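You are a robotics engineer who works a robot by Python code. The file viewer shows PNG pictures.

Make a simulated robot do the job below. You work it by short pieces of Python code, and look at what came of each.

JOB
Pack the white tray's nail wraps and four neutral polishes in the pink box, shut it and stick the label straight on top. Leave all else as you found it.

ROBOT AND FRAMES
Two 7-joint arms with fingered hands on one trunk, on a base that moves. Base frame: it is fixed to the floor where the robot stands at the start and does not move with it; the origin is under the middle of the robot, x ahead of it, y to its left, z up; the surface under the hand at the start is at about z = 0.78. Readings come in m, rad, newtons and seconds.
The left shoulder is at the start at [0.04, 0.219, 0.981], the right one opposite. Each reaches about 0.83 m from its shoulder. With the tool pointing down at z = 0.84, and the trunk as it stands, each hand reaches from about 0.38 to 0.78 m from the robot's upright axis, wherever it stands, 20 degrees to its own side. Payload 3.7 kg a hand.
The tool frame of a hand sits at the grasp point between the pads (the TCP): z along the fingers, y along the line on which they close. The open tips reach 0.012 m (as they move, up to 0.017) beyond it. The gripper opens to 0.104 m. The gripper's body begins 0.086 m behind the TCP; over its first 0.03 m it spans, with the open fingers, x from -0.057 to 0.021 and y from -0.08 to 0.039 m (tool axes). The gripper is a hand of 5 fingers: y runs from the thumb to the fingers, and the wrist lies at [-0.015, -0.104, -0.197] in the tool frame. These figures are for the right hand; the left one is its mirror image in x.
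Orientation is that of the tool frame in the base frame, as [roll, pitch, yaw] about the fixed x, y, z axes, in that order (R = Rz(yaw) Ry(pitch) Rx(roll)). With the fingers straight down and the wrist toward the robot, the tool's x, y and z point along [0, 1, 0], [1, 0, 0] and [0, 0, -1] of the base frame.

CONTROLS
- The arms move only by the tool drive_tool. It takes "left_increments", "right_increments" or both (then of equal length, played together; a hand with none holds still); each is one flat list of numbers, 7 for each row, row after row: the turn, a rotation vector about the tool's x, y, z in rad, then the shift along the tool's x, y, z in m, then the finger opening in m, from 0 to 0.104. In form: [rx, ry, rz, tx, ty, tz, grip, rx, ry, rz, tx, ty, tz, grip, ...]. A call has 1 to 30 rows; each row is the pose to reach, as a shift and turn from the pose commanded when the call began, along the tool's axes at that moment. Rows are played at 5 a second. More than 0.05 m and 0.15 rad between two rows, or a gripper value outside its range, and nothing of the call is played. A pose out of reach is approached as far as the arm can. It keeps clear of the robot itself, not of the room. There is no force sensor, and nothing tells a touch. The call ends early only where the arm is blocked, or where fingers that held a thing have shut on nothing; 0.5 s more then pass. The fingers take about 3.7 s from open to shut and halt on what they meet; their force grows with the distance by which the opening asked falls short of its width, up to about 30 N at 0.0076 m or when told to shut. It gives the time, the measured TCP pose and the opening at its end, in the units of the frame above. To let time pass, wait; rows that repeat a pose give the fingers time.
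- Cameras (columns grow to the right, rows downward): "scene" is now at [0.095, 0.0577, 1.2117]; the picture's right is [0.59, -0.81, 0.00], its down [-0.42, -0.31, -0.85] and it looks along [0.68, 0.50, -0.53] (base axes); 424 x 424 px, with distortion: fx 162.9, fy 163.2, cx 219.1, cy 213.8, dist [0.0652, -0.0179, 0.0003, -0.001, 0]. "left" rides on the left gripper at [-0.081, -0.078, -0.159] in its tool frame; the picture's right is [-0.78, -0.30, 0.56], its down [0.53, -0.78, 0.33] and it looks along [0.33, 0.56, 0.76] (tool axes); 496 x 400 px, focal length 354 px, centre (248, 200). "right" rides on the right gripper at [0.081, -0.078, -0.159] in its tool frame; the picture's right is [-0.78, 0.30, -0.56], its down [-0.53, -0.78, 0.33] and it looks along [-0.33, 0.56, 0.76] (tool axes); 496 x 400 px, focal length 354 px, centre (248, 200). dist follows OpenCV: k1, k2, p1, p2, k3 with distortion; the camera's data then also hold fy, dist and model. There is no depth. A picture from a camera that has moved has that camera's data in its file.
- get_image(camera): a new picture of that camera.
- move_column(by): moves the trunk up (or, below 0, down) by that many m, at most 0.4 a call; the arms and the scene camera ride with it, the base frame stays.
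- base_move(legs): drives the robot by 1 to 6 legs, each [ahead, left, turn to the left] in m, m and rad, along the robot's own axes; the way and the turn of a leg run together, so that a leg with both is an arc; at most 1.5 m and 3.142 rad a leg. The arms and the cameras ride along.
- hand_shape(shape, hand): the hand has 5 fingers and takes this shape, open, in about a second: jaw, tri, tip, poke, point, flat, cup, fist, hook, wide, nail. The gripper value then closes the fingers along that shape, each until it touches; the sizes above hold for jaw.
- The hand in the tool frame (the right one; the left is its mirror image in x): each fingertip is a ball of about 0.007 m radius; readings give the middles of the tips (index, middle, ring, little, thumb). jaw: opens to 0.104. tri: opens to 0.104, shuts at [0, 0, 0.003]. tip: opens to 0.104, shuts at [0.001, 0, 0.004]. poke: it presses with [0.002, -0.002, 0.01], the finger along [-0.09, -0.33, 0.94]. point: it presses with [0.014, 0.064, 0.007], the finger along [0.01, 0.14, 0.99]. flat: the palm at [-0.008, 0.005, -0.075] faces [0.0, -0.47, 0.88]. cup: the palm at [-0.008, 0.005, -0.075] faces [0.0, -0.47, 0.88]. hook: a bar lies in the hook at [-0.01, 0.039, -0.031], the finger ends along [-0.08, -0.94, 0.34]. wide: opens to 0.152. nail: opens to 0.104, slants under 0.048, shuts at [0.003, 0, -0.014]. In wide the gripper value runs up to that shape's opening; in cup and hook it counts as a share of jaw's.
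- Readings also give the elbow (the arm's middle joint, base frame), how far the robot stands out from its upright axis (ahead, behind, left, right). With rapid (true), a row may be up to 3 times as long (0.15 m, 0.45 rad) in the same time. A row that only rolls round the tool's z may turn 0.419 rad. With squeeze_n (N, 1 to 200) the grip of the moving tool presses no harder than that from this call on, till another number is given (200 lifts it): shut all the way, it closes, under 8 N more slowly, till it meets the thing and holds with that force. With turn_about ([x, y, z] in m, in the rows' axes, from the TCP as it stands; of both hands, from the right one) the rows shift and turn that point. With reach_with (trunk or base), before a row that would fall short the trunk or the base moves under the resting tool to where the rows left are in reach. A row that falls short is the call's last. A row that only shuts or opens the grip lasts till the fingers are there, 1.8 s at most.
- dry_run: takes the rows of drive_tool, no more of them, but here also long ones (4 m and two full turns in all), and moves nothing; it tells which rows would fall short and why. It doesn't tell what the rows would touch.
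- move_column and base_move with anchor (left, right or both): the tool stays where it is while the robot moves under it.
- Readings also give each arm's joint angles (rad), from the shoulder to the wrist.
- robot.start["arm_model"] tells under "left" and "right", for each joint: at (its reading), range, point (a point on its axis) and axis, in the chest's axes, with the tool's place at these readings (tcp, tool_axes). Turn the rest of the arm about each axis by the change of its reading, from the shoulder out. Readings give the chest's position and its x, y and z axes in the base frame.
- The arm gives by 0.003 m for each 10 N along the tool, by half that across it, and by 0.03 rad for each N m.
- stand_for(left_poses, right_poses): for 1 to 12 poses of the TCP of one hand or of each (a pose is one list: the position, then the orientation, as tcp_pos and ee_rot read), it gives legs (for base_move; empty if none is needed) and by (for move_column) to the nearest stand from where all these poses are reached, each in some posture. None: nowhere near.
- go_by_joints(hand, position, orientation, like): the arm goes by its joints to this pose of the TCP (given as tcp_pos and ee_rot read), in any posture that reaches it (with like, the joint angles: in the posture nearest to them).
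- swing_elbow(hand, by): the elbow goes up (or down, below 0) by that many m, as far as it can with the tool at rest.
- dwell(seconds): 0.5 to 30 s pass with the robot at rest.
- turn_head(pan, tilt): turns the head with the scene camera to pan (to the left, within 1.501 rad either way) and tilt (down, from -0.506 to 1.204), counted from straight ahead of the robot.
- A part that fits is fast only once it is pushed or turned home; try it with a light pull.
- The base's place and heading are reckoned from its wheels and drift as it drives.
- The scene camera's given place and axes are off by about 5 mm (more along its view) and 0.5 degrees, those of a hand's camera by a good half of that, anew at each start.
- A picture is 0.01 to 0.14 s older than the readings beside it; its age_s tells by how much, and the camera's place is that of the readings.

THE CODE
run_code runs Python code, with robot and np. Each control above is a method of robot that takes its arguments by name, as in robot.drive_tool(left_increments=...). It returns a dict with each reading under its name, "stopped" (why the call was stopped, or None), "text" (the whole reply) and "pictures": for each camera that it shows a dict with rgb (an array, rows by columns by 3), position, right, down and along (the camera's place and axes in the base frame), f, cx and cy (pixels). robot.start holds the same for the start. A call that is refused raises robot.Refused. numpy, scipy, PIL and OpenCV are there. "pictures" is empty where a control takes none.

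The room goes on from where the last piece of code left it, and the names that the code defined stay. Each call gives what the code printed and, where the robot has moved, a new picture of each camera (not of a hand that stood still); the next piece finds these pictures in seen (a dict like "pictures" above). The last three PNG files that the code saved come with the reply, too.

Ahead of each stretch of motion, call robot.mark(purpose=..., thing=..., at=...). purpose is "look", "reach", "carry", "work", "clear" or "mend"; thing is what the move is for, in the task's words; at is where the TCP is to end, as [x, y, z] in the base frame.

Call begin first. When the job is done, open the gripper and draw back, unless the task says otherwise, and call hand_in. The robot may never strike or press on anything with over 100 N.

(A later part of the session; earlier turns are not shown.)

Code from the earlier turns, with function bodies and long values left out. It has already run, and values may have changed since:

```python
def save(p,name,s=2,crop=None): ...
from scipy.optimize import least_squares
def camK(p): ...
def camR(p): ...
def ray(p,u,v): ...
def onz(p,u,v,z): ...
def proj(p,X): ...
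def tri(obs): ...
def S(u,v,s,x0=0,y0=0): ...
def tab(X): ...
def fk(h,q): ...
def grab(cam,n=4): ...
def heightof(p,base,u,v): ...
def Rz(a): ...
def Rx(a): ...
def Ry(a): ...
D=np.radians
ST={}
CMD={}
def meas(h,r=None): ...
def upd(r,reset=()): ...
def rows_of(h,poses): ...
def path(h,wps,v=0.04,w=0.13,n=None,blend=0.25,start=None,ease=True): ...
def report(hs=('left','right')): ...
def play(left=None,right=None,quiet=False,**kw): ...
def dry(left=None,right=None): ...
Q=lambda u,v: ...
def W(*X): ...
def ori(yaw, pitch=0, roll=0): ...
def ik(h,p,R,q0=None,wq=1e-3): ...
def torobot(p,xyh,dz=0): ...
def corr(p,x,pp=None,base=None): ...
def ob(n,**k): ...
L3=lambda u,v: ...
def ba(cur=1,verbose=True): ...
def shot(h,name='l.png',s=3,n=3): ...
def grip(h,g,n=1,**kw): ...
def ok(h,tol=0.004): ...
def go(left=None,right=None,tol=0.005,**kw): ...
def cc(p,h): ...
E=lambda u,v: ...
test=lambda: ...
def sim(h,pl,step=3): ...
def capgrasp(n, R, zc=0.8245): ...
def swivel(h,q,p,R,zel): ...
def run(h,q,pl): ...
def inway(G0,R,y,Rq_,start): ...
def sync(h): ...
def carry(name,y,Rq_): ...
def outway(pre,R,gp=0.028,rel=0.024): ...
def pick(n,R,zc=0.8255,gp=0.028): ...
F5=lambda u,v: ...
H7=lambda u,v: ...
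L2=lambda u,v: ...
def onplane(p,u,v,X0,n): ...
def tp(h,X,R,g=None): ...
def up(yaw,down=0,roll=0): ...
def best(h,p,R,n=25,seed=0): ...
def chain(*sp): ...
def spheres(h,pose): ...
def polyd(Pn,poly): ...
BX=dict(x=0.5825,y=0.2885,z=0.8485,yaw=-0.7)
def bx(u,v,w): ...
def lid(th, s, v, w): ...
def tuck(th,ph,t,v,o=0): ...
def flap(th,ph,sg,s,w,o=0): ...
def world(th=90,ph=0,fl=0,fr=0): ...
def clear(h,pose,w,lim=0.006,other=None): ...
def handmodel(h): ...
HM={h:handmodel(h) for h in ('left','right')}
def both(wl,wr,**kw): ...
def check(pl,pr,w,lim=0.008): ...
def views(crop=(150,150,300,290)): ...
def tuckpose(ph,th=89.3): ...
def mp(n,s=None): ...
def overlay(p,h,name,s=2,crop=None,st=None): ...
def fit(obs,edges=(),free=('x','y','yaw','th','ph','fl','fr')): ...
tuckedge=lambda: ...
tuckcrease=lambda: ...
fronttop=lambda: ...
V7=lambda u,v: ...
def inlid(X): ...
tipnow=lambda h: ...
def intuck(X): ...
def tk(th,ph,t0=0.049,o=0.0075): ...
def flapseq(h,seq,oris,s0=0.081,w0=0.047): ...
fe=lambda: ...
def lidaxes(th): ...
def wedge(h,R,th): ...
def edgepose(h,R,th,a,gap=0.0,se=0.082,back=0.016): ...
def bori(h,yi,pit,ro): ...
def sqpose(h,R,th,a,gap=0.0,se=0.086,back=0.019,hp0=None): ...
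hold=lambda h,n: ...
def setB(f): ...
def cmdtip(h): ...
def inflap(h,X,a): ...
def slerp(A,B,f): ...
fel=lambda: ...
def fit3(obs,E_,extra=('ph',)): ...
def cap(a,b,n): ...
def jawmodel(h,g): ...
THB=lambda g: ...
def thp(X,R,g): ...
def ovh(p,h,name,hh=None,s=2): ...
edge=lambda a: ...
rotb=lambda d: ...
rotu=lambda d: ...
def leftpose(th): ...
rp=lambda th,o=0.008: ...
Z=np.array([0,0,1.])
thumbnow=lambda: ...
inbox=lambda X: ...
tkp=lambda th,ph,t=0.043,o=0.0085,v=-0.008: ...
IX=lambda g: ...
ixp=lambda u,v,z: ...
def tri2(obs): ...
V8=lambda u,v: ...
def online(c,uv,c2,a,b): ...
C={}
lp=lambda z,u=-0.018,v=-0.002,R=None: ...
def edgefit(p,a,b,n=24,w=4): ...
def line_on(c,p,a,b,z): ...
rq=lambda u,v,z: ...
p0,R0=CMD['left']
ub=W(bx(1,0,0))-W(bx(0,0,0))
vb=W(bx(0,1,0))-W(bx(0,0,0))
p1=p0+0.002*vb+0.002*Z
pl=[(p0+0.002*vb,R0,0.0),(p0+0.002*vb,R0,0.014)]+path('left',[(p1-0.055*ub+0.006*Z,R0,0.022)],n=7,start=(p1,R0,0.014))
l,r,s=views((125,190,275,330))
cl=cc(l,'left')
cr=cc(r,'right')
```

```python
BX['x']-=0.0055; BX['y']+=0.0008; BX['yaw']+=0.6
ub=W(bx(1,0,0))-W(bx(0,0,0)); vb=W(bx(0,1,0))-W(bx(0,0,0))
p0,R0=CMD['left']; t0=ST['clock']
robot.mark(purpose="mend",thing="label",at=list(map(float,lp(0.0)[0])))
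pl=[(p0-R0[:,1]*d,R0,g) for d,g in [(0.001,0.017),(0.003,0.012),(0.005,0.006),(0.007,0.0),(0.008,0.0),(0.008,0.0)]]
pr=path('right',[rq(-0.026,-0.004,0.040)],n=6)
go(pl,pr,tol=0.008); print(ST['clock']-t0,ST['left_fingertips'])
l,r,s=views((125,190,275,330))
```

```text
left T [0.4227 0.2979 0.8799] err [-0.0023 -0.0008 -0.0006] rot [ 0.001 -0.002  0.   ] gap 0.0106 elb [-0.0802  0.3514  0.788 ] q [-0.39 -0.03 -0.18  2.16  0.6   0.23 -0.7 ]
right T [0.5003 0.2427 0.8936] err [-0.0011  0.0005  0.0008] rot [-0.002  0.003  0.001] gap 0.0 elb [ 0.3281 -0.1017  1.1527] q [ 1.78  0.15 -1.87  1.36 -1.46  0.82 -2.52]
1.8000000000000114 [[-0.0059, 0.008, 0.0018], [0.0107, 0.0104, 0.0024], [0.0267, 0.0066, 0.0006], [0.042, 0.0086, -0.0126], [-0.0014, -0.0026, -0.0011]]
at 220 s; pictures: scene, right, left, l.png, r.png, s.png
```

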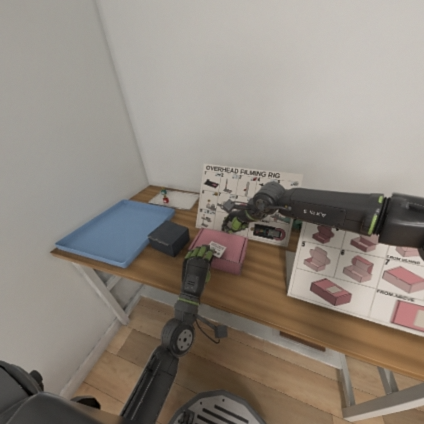

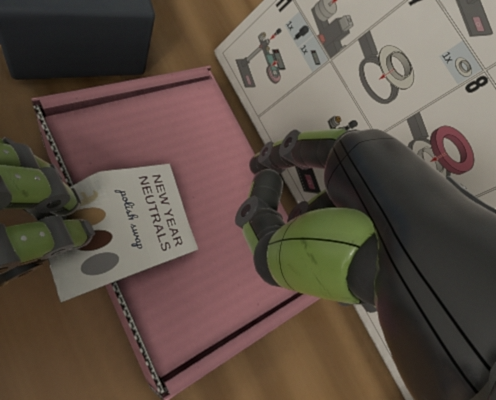

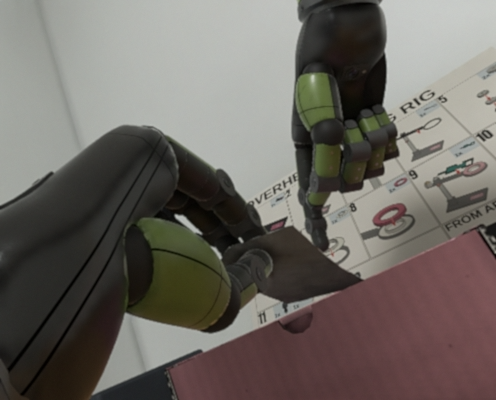

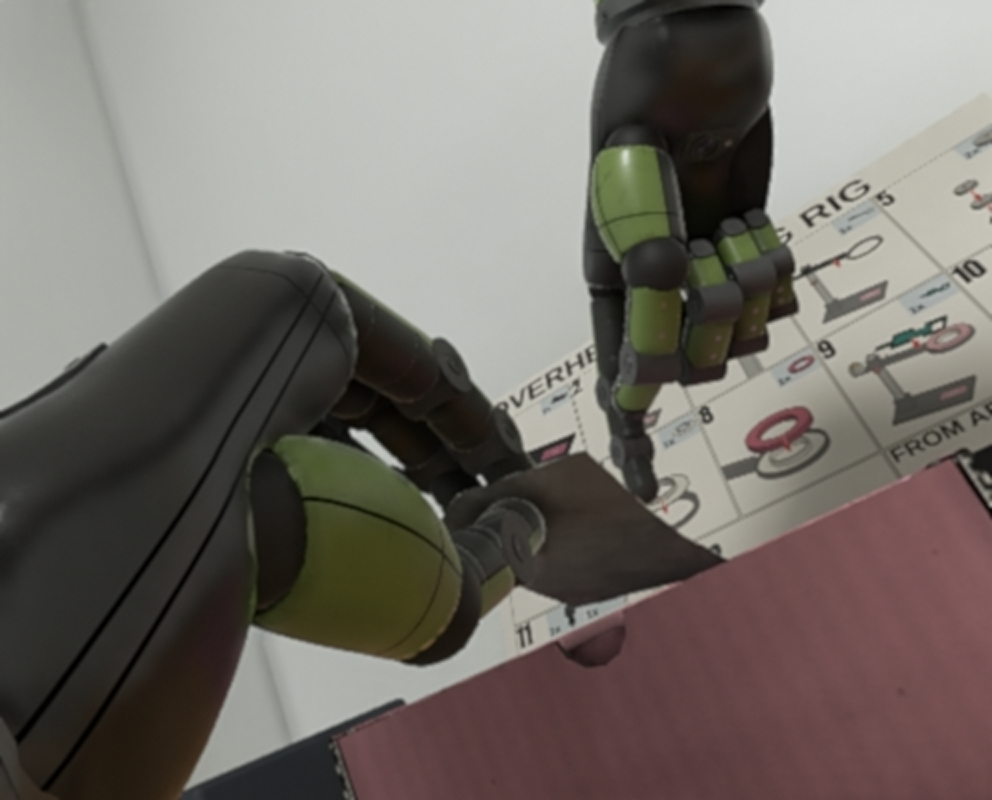

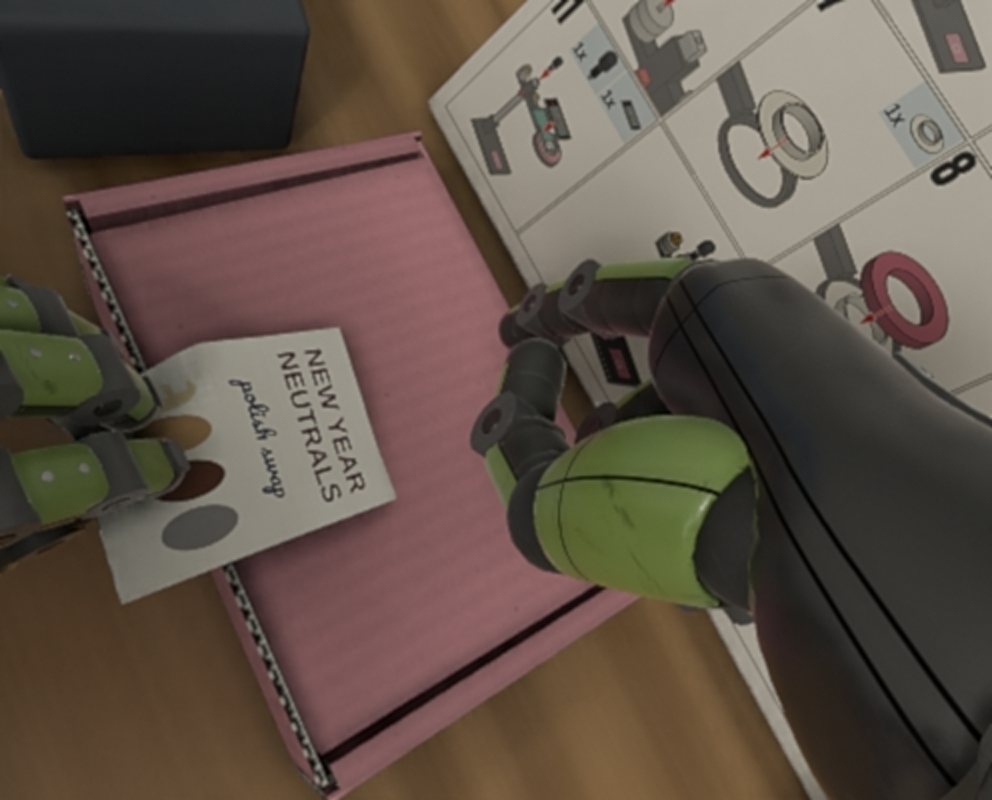

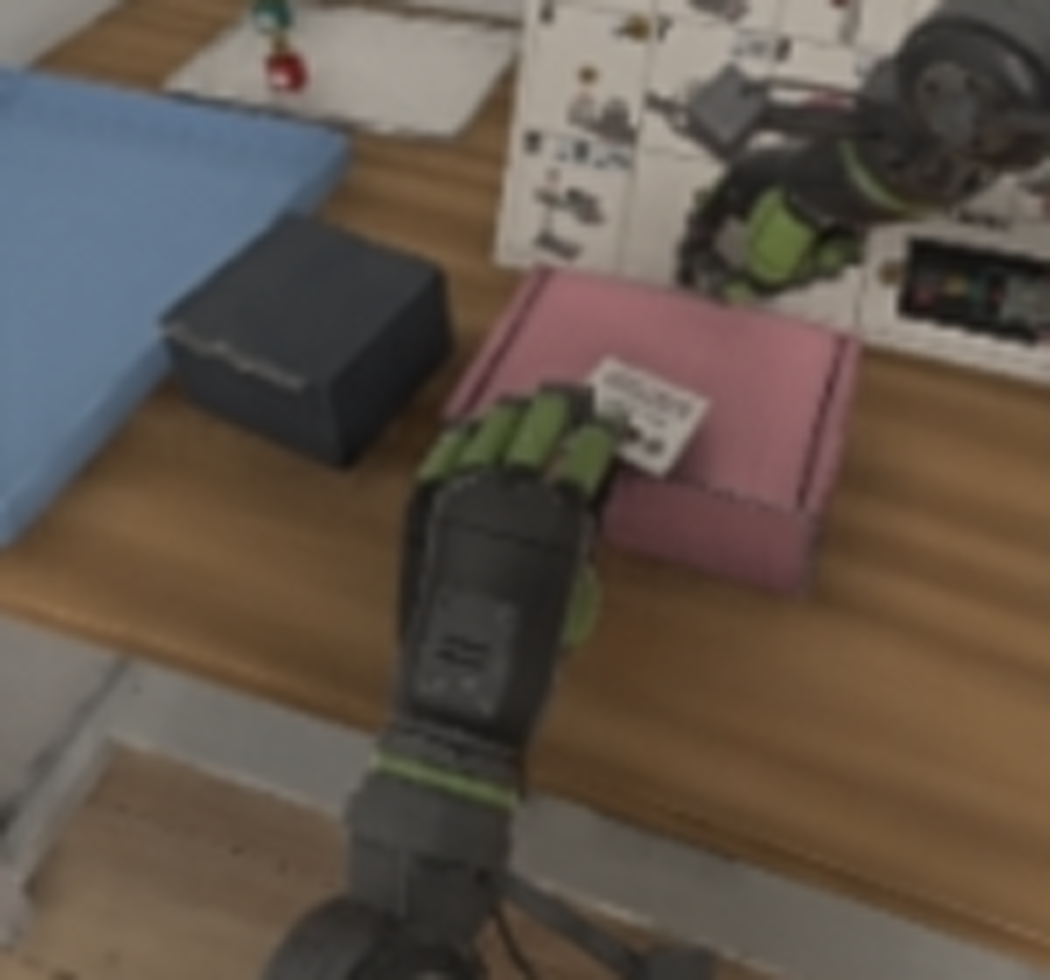

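```python
p0,R0=CMD['left']
pl=path('left',[(p0+0.022*Z+0.002*ub,R0,0.0),(p0+0.026*Z+0.050*ub,R0,0.0)],n=7,blend=0.25)
go(pl,tol=0.008); print(ST['left_fingertips'])
l,r,s=views((125,190,275,330))
```

```text
left T [0.4746 0.2971 0.9052] err [-0.0004 -0.0006 -0.0013] rot [ 0.001 -0.002  0.001] gap 0.004 elb [-0.0257  0.3305  0.7786] q [-0.21 -0.1  -0.13  2.11  0.9   0.1  -1.01]
[[-0.0058, 0.0076, 0.0042], [0.0117, 0.0093, 0.0043], [0.0271, 0.0039, -0.0002], [0.0429, 0.0045, -0.0119], [-0.0018, -0.002, 0.0008]]
at 222 s; pictures: scene, left, l.png, r.png, s.png
```

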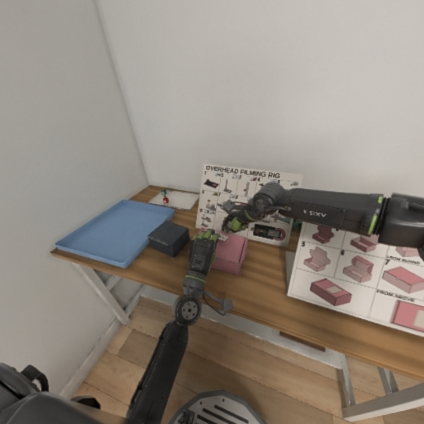

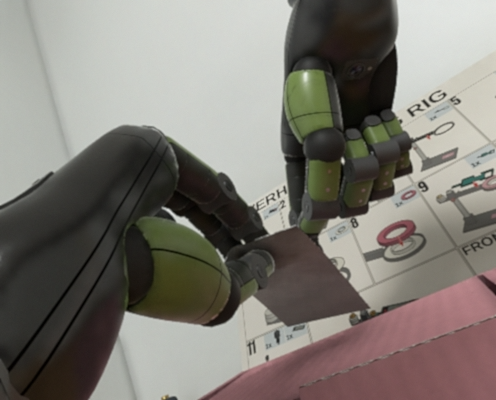

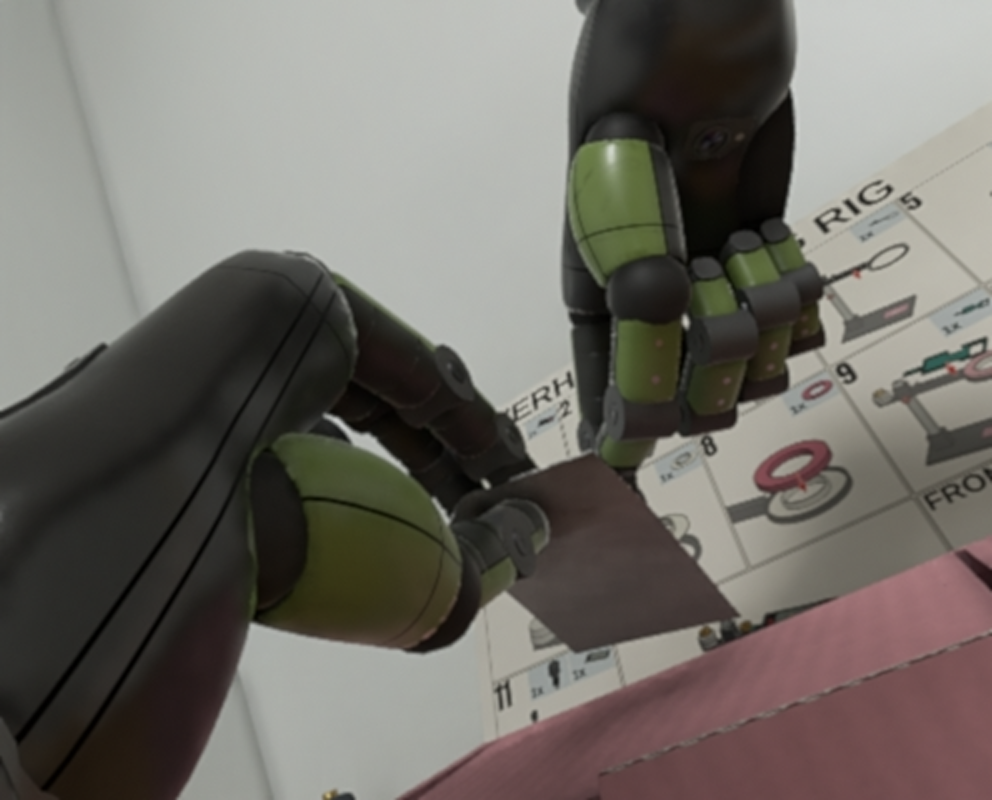

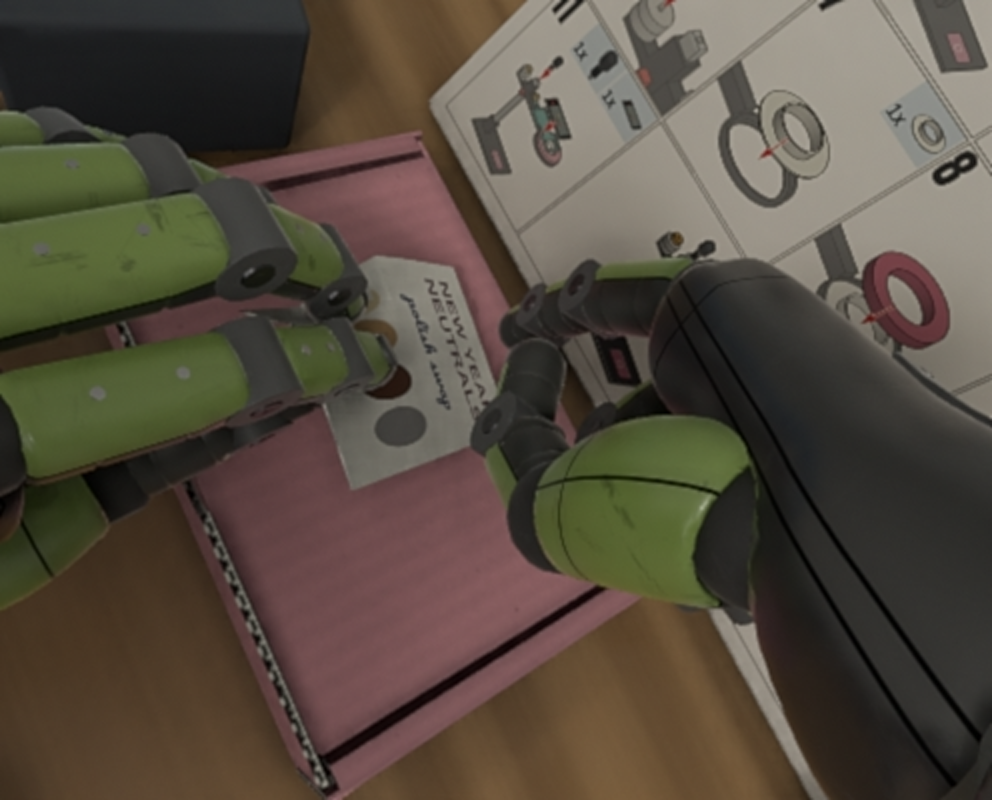

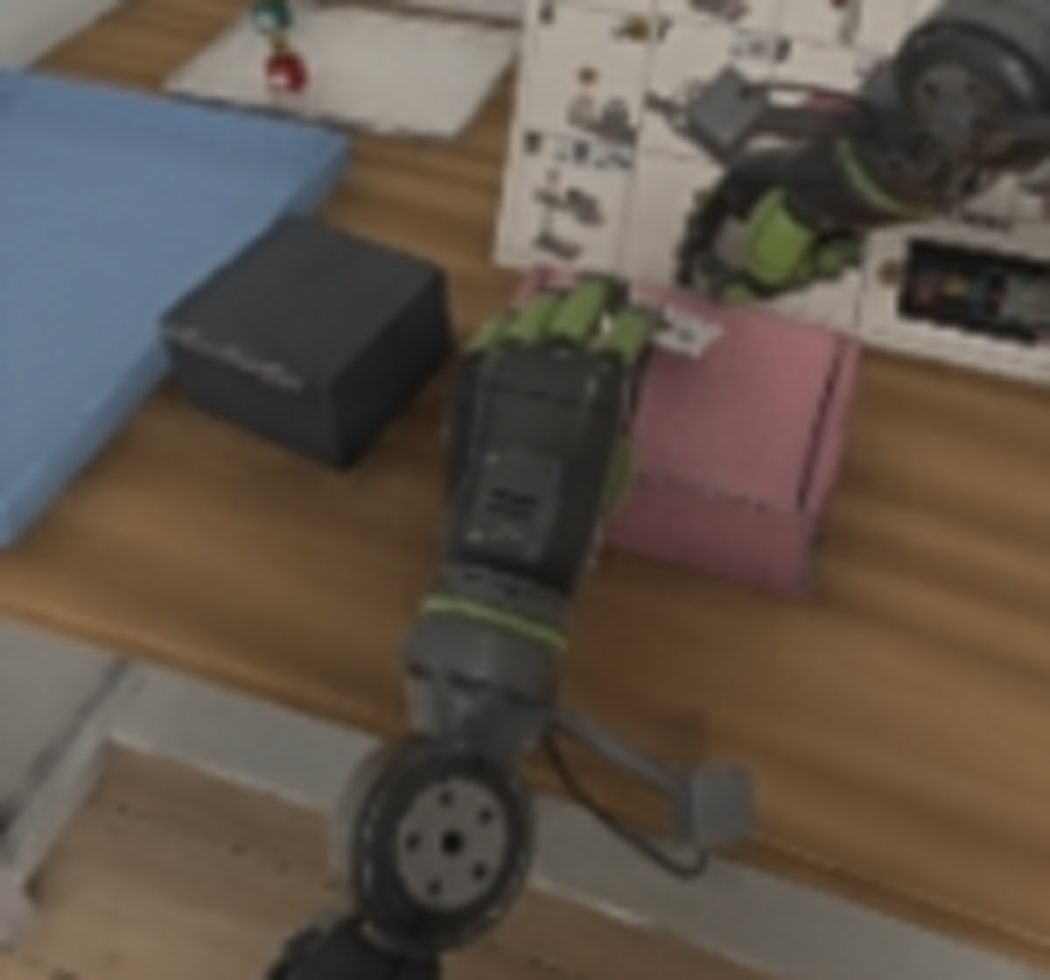

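```python
cl=cc(l,'left'); cr=cc(r,'right'); cs=cc(s,'scene')
print('back',line_on(cr,r,L2(430,165),L2(503,302),0.851))
print('right',line_on(cr,r,L2(350,792),L2(630,609),0.8505))
print('left',line_on(cr,r,L2(230,161),L2(400,134),0.851))
for n,a,b in [('FR',(594,452),(354,491)),('BL',(577,652),(452,267))]:
    X,e=tri2([(cl,L2(*a)),(cr,L2(*b))]); C[n]=inbox(X); print(n,C[n],e)
o,d=ray(cl,*L2(741,615)); d/=np.linalg.norm(d)
f=lambda t:[np.linalg.norm(inbox(tab(o+t[0]*d))-C['FR'])-0.0895,np.linalg.norm(inbox(tab(o+t[0]*d))-C['BL'])-0.0595]
sol=least_squares(f,[0.24]); C['BR']=inbox(tab(o+sol.x[0]*d)); print('BR',C['BR'],sol.fun,inbox(tri2([(cl,L2(741,615)),(cs,V8(724,329))])[0]))
def lab(C):
    e1=C['BR']-C['FR']; e2=C['BL']-C['BR']
    print('long yaw %.1f slope %.1f short yaw %.1f roll %.1f'%(np.degrees(np.arctan2(e1[1],e1[0])),np.degrees(np.arcsin(e1[2]/np.linalg.norm(e1))),np.degrees(np.arctan2(-e2[0],e2[1])),np.degrees(np.arcsin(e2[2]/np.linalg.norm(e2)))))
    return e1/np.linalg.norm(e1),e2/np.linalg.norm(e2)
e1,e2=lab(C); print(inbox(tab(meas('left')[0])),inbox(thumbnow()))
```

```text
back (array([-0.001 ,  0.084 ,  0.0025]), array([-0.0012,  0.0205,  0.0025]), np.float64(-0.2))
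right (array([-0.1234, -0.0997,  0.002 ]), array([-0.0158, -0.0992,  0.002 ]), np.float64(0.29))
left (array([-0.076 ,  0.0996,  0.0025]), array([-0.0083,  0.0994,  0.0025]), np.float64(-0.11))
FR [-0.1026 -0.0304  0.062 ] [0.0002, 0.0002]
BL [-0.0259  0.0319  0.0205] [0.0008, 0.0008]
BR [-0.029  -0.0268  0.0111] [0. 0.] [-0.032  -0.028   0.0113]
long yaw 2.8 slope -34.6 short yaw -3.1 roll 9.0
[-0.0947 -0.0007  0.0567] [-0.0944 -0.0026  0.0546]
at 222 s; pictures: none, as the robot has not moved
```

```python
R0=CMD['left'][1]; tq=lambda u,v,z,g:(W(bx(u,v,z)),R0,g); t0=ST['clock']
pl=[tq(-0.092,-0.001,0.056,0),tq(-0.088,-0.001,0.052,0),tq(-0.085,-0.001,0.047,0),tq(-0.085,-0.001,0.043,0.016),tq(-0.086,-0.001,0.041,0.016),tq(-0.088,-0.001,0.040,0.016),tq(-0.090,-0.001,0.040,0.016),tq(-0.091,-0.001,0.040,0.016)]
go(pl,tol=0.008); print(ST['clock']-t0,ST['left_fingertips'])
l,r,s=views((125,190,275,330))
```

```text
left T [0.4766 0.2977 0.8887] err [-0.0017  0.0009  0.0002] rot [ 0.001 -0.002  0.   ] gap 0.0137 elb [-0.0206  0.3615  0.776 ] q [-0.2  -0.   -0.19  2.05  1.02  0.22 -1.09]
1.9000000000000057 [[-0.0059, 0.0139, 0.0041], [0.0102, 0.0146, 0.0041], [0.0266, 0.0101, 0.0007], [0.0426, 0.0111, -0.0114], [-0.001, -0.0088, 0.0031]]
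at 224 s; pictures: scene, left, l.png, r.png, s.png
```

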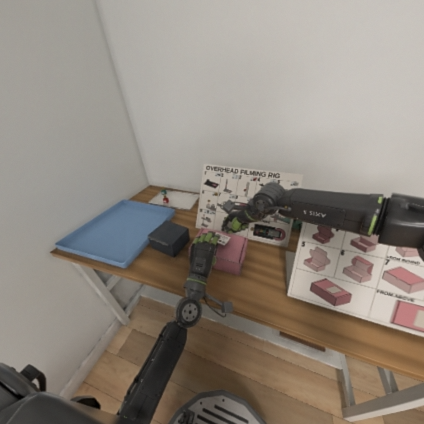

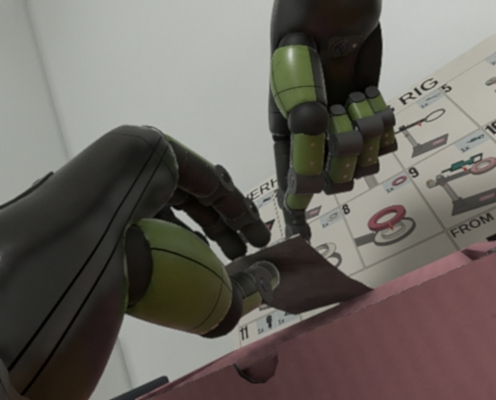

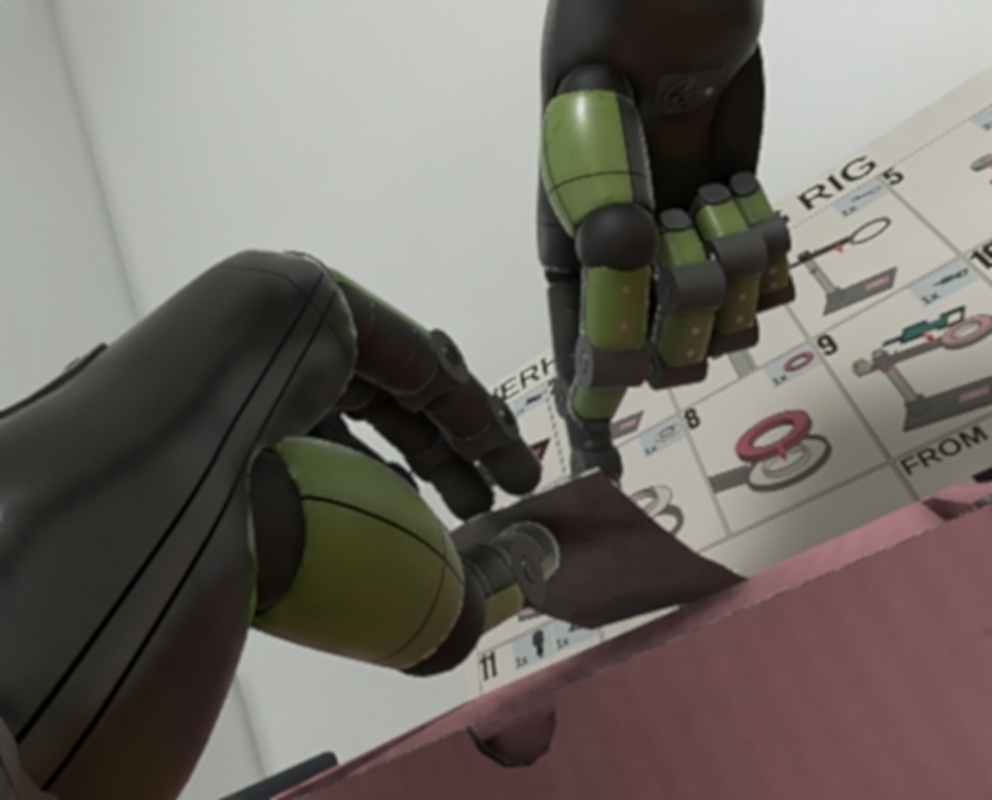

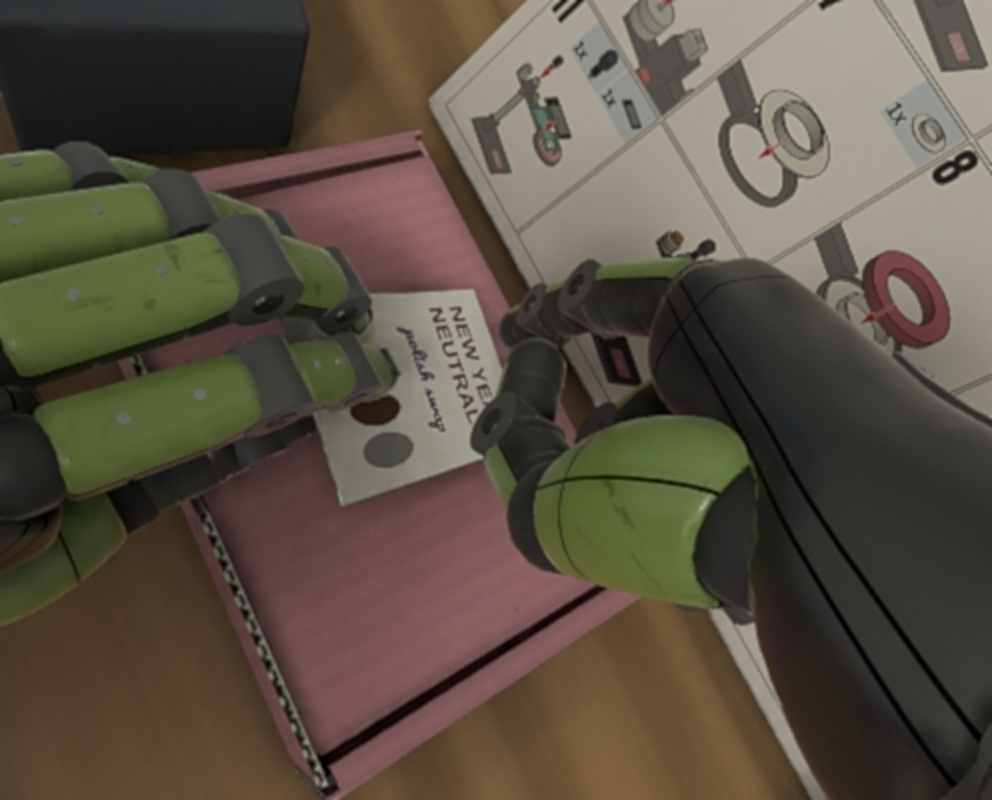

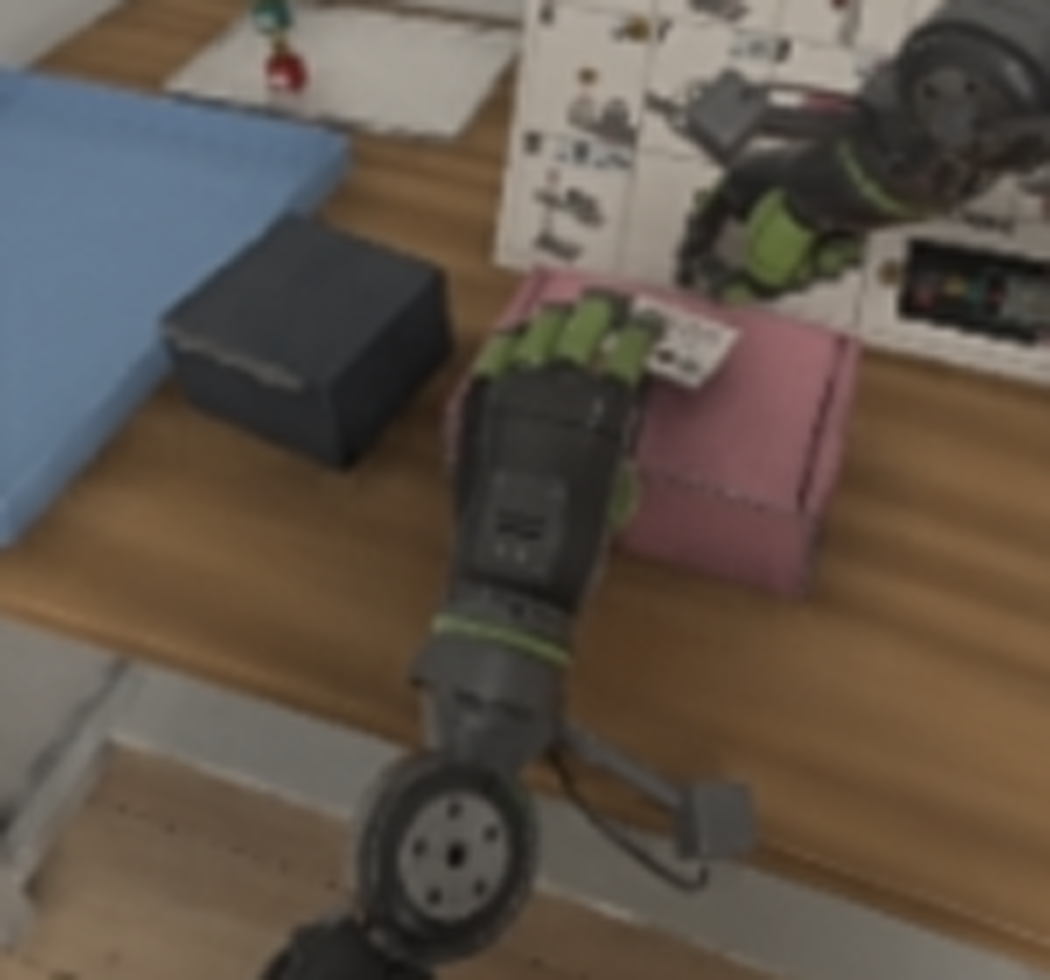

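```python
l=grab('left'); r=grab('right'); cl=cc(l,'left'); cr=cc(r,'right')
for n,a,b in [('FR',(599,468),(341,505)),('BL',(589,626),(473,289))]:
    X,e=tri2([(cl,L2(*a)),(cr,L2(*b))]); C[n]=inbox(X); print(n,C[n],e)
o,d=ray(cl,*L2(750,579)); d/=np.linalg.norm(d)
sol=least_squares(f,[0.24]); C['BR']=inbox(tab(o+sol.x[0]*d)); print('BR',C['BR'],sol.fun)
lab(C); print(inbox(thumbnow()))
print('label far',line_on(cr,r,L2(476,297),L2(500,368),0.853))
save(r,'r.png',6,(140,120,300,270)); save(l,'l.png',6,(210,210,390,350))
```

```text
FR [-0.1002 -0.0304  0.0402] [0.0013, 0.0013]
BL [-0.0144  0.0263  0.0087] [0.0011, 0.0011]
BR [-0.019  -0.0347  0.0015] [0.0006 0.002 ]
long yaw -3.0 slope -25.5 short yaw -4.3 roll 6.7
[-0.0919 -0.0015  0.031 ]
label far (array([-0.0126,  0.0255,  0.0045]), array([-0.0171, -0.0032,  0.0045]), np.float64(-8.94))
at 224 s; pictures: r.png, l.png
```

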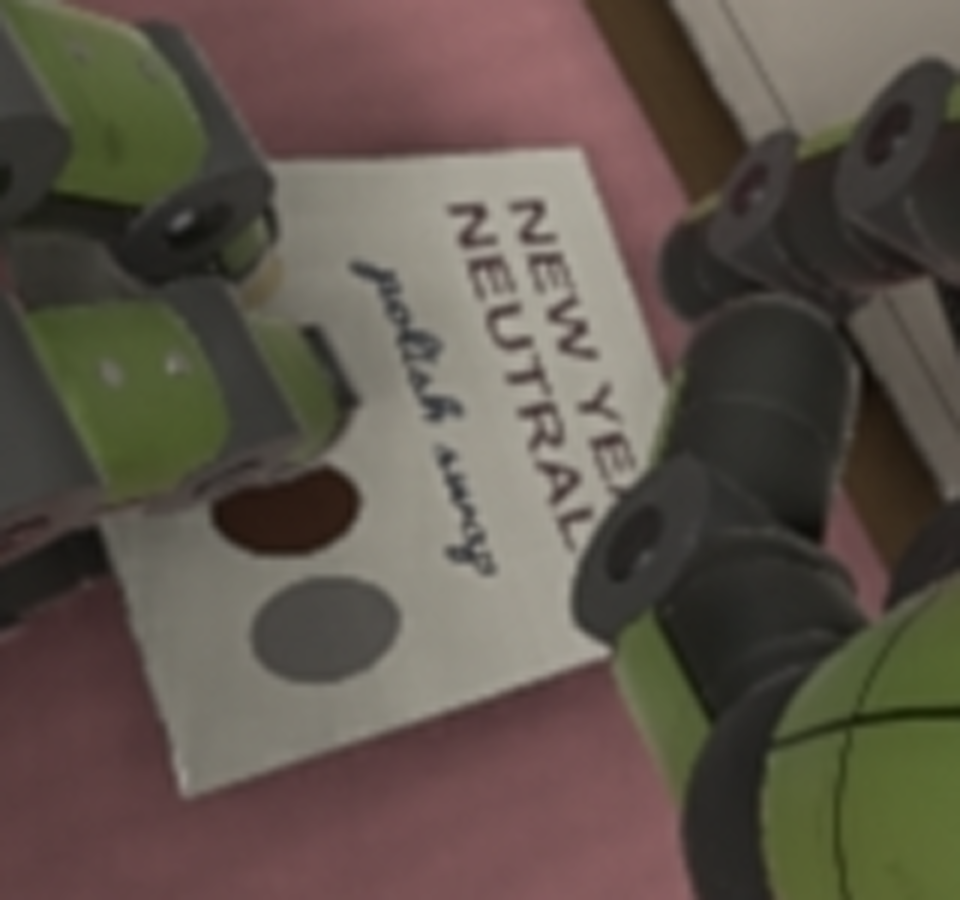

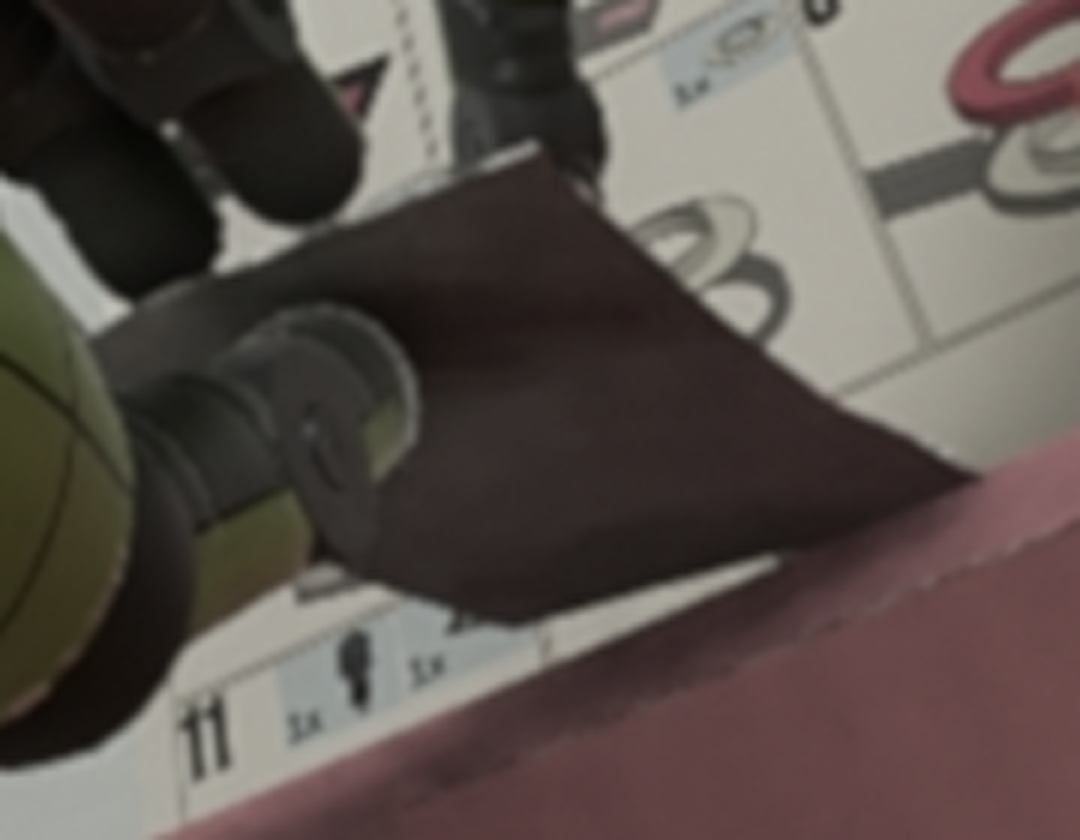

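```python
p0,R0=CMD['left']; cF=W(bx(-0.0167,-0.0042,0.004)); dR=Rz(D(4.8))@rotu(-8)
P1=(cF+dR@(p0-cF)+0.003*vb-0.001*Z-0.001*ub,dR@R0,0.016)
HM['left']=jawmodel('left',0.008); print(clear('left',P1,world(0,90,89,89),0.03))
go(path('left',[P1],n=4),tol=0.008); print(ST['left_fingertips'])
l,r,s=views((125,190,275,330))
save(r,'r.png',6,(140,120,300,270)); save(l,'l.png',6,(210,210,390,350))
```

```text
{'ttip-lid': 17, 'thumb-lid': 12, 'thumb-tuck': 12, 'thumb-front': 11, 'palm-table': 24}
left T [0.4766 0.298  0.8857] err [-0.0003 -0.0005 -0.001 ] rot [ 0.003  0.003 -0.001] gap 0.0156 elb [-0.0215  0.3419  0.775 ] q [-0.2  -0.06 -0.24  2.03  1.14  0.35 -1.16]
[[-0.0059, 0.0139, 0.0041], [0.0102, 0.0146, 0.0041], [0.0266, 0.0101, 0.0007], [0.0426, 0.0111, -0.0114], [-0.001, -0.0083, 0.0014]]
at 225 s; pictures: scene, left, s.png, r.png, l.png
```

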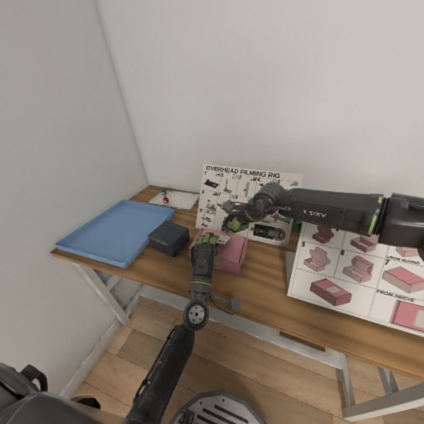

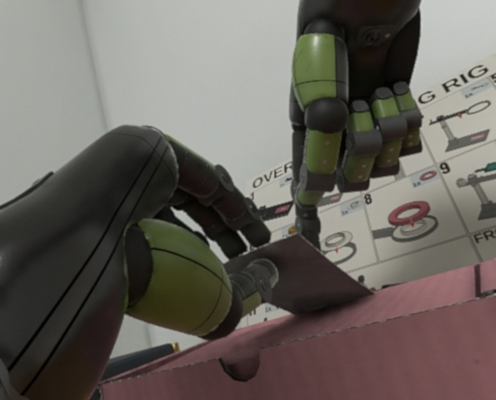

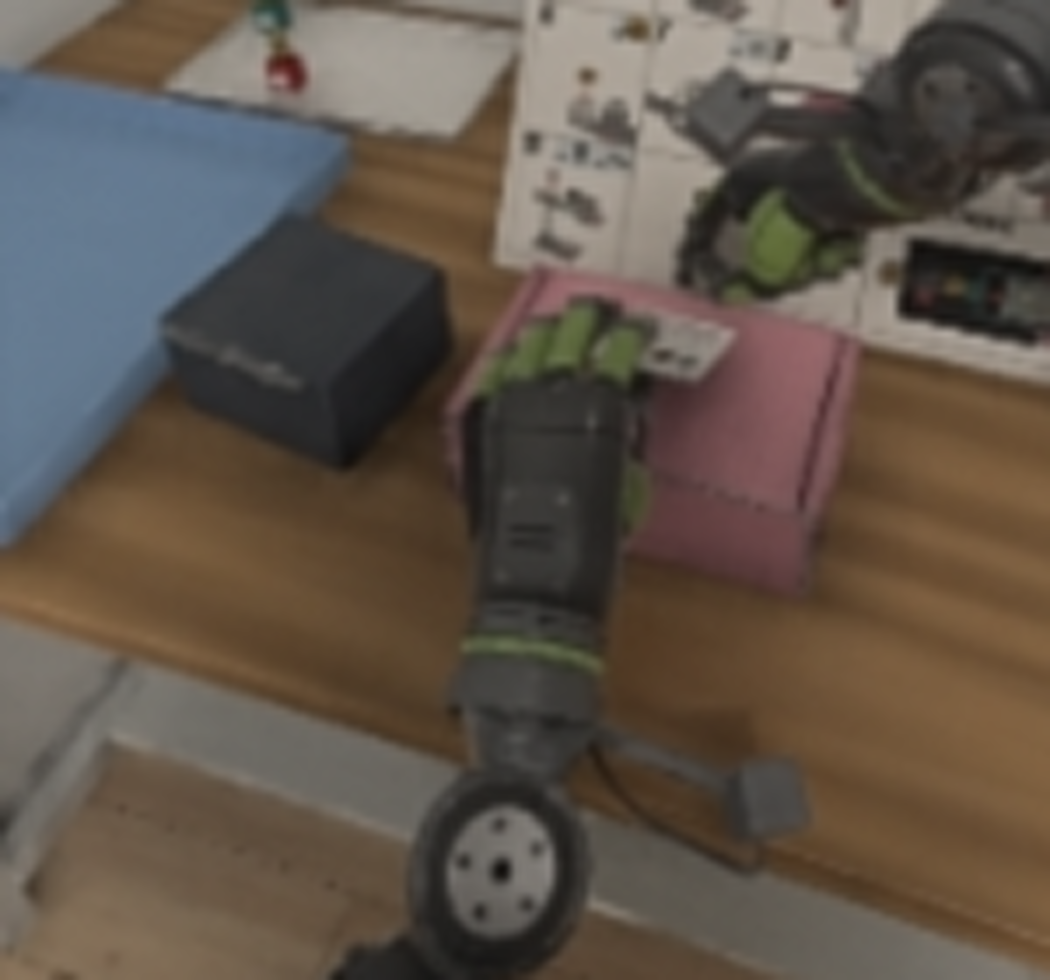

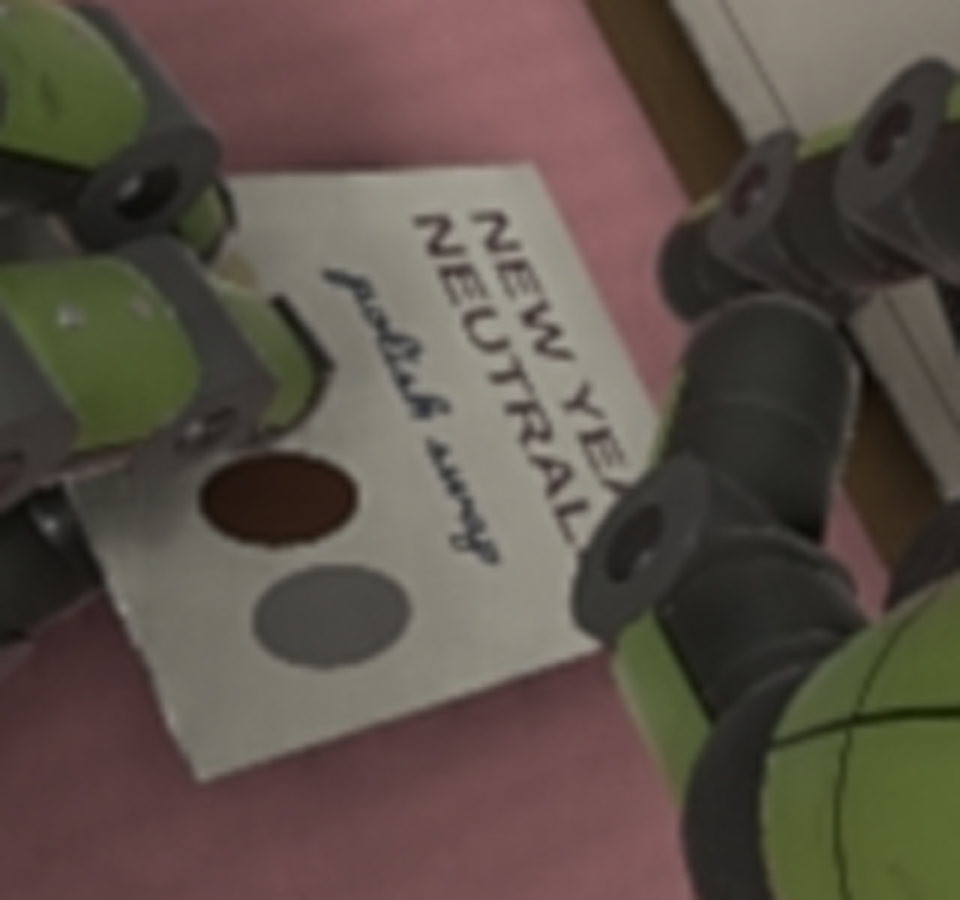

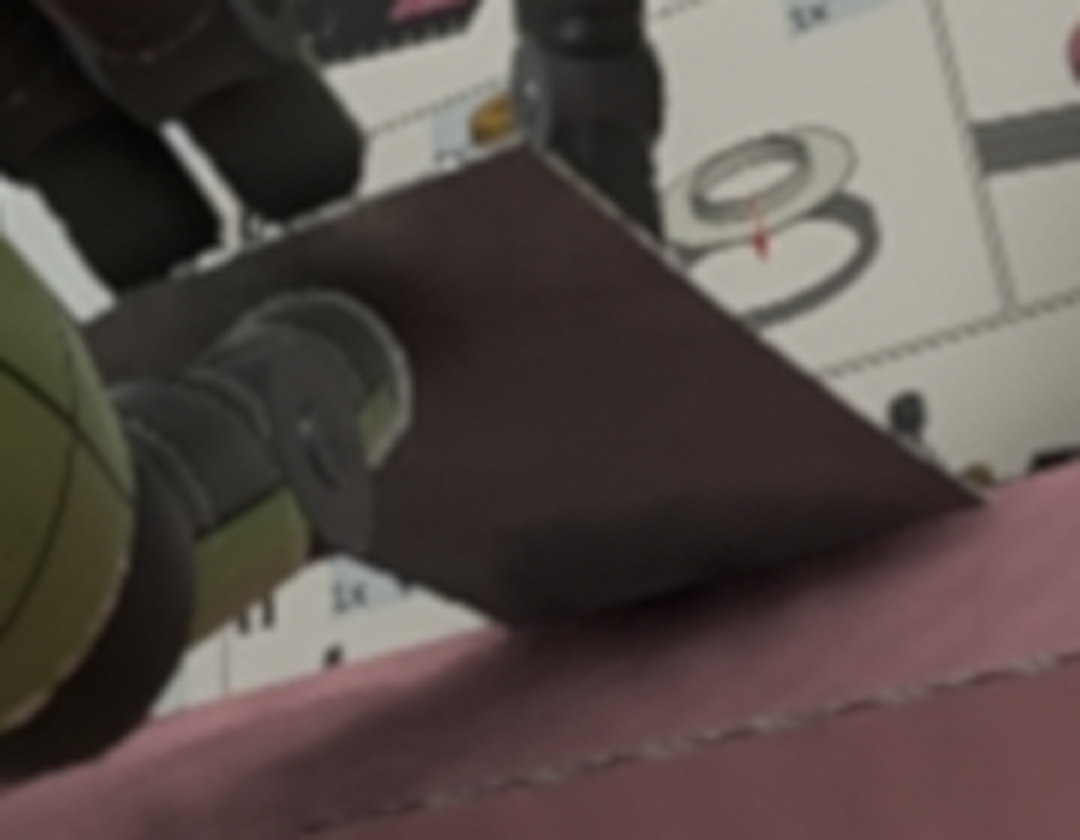

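```python
cl=cc(l,'left'); cr=cc(r,'right')
R6=lambda u,v:np.array([140+(u+.5)/6-.5,120+(v+.5)/6-.5]); L6=lambda u,v:np.array([210+(u+.5)/6-.5,210+(v+.5)/6-.5])
print('label far',line_on(cr,r,R6(545,190),R6(648,395),0.8505))
print('back',line_on(cr,r,L2(430,165),L2(503,302),0.851))
X,e=tri2([(cl,L6(533,140)),(cr,R6(200,783))]); C['FR']=inbox(X); print(C['FR'],e)
C['BL']=inbox(tab(onz(cr,*R6(533,164),0.8505))); print(C['BL'],inbox(thumbnow()))
```

```text
label far (array([-0.0179,  0.0259,  0.002 ]), array([-0.0187, -0.0033,  0.002 ]), np.float64(-1.62))
back (array([-0.0002,  0.0847,  0.0025]), array([-0.0003,  0.0211,  0.0025]), np.float64(-0.12))
[-0.0988 -0.0304  0.0423] [0.0016, 0.0016]
[-0.0179  0.0296  0.002 ] [-0.0933 -0.0024  0.0291]
at 225 s; pictures: none, as the robot has not moved
```

```python
p0,R0=CMD['left']
pl=[(p0+f*(-0.005*Z+0.003*ub),R0,0.016) for f in (0,0,0.15,0.5,0.85,1,1,1,1,1,1,1)]
pr=[rq(-0.027,-0.003,0.036),rq(-0.029,-0.002,0.028),rq(-0.031,-0.001,0.019),rq(-0.032,0,0.012),rq(-0.032,0,0.007),rq(-0.032,0,0.003),rq(-0.032,0,0.0005),rq(-0.032,0,0.0005),rq(-0.032,0,0.0005),
    rq(-0.032,0,0.007),rq(-0.032,-0.004,0.016),rq(-0.032,-0.012,0.021)]
robot.mark(purpose="work",thing="label",at=list(map(float,pr[6][0])))
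go(pl,pr,tol=0.012)
l,r,s=views((125,190,275,330))
save(r,'r.png',6,(140,100,320,260)); save(l,'l.png',6,(210,210,390,350))
```

```text
left T [0.4796 0.2987 0.8817] err [-0.0003  0.0003 -0.    ] rot [ 0.004  0.003 -0.   ] gap 0.0155 elb [-0.0147  0.375   0.7746] q [-0.16  0.04 -0.31  2.01  1.26  0.46 -1.23]
right T [0.4949 0.235  0.8734] err [-0.0003  0.0007 -0.0004] rot [-0.002  0.003  0.001] gap 0.0 elb [ 0.329  -0.1129  1.1459] q [ 1.76  0.18 -1.89  1.41 -1.52  0.78 -2.47]
at 228 s; pictures: scene, right, left, s.png, r.png, l.png
```

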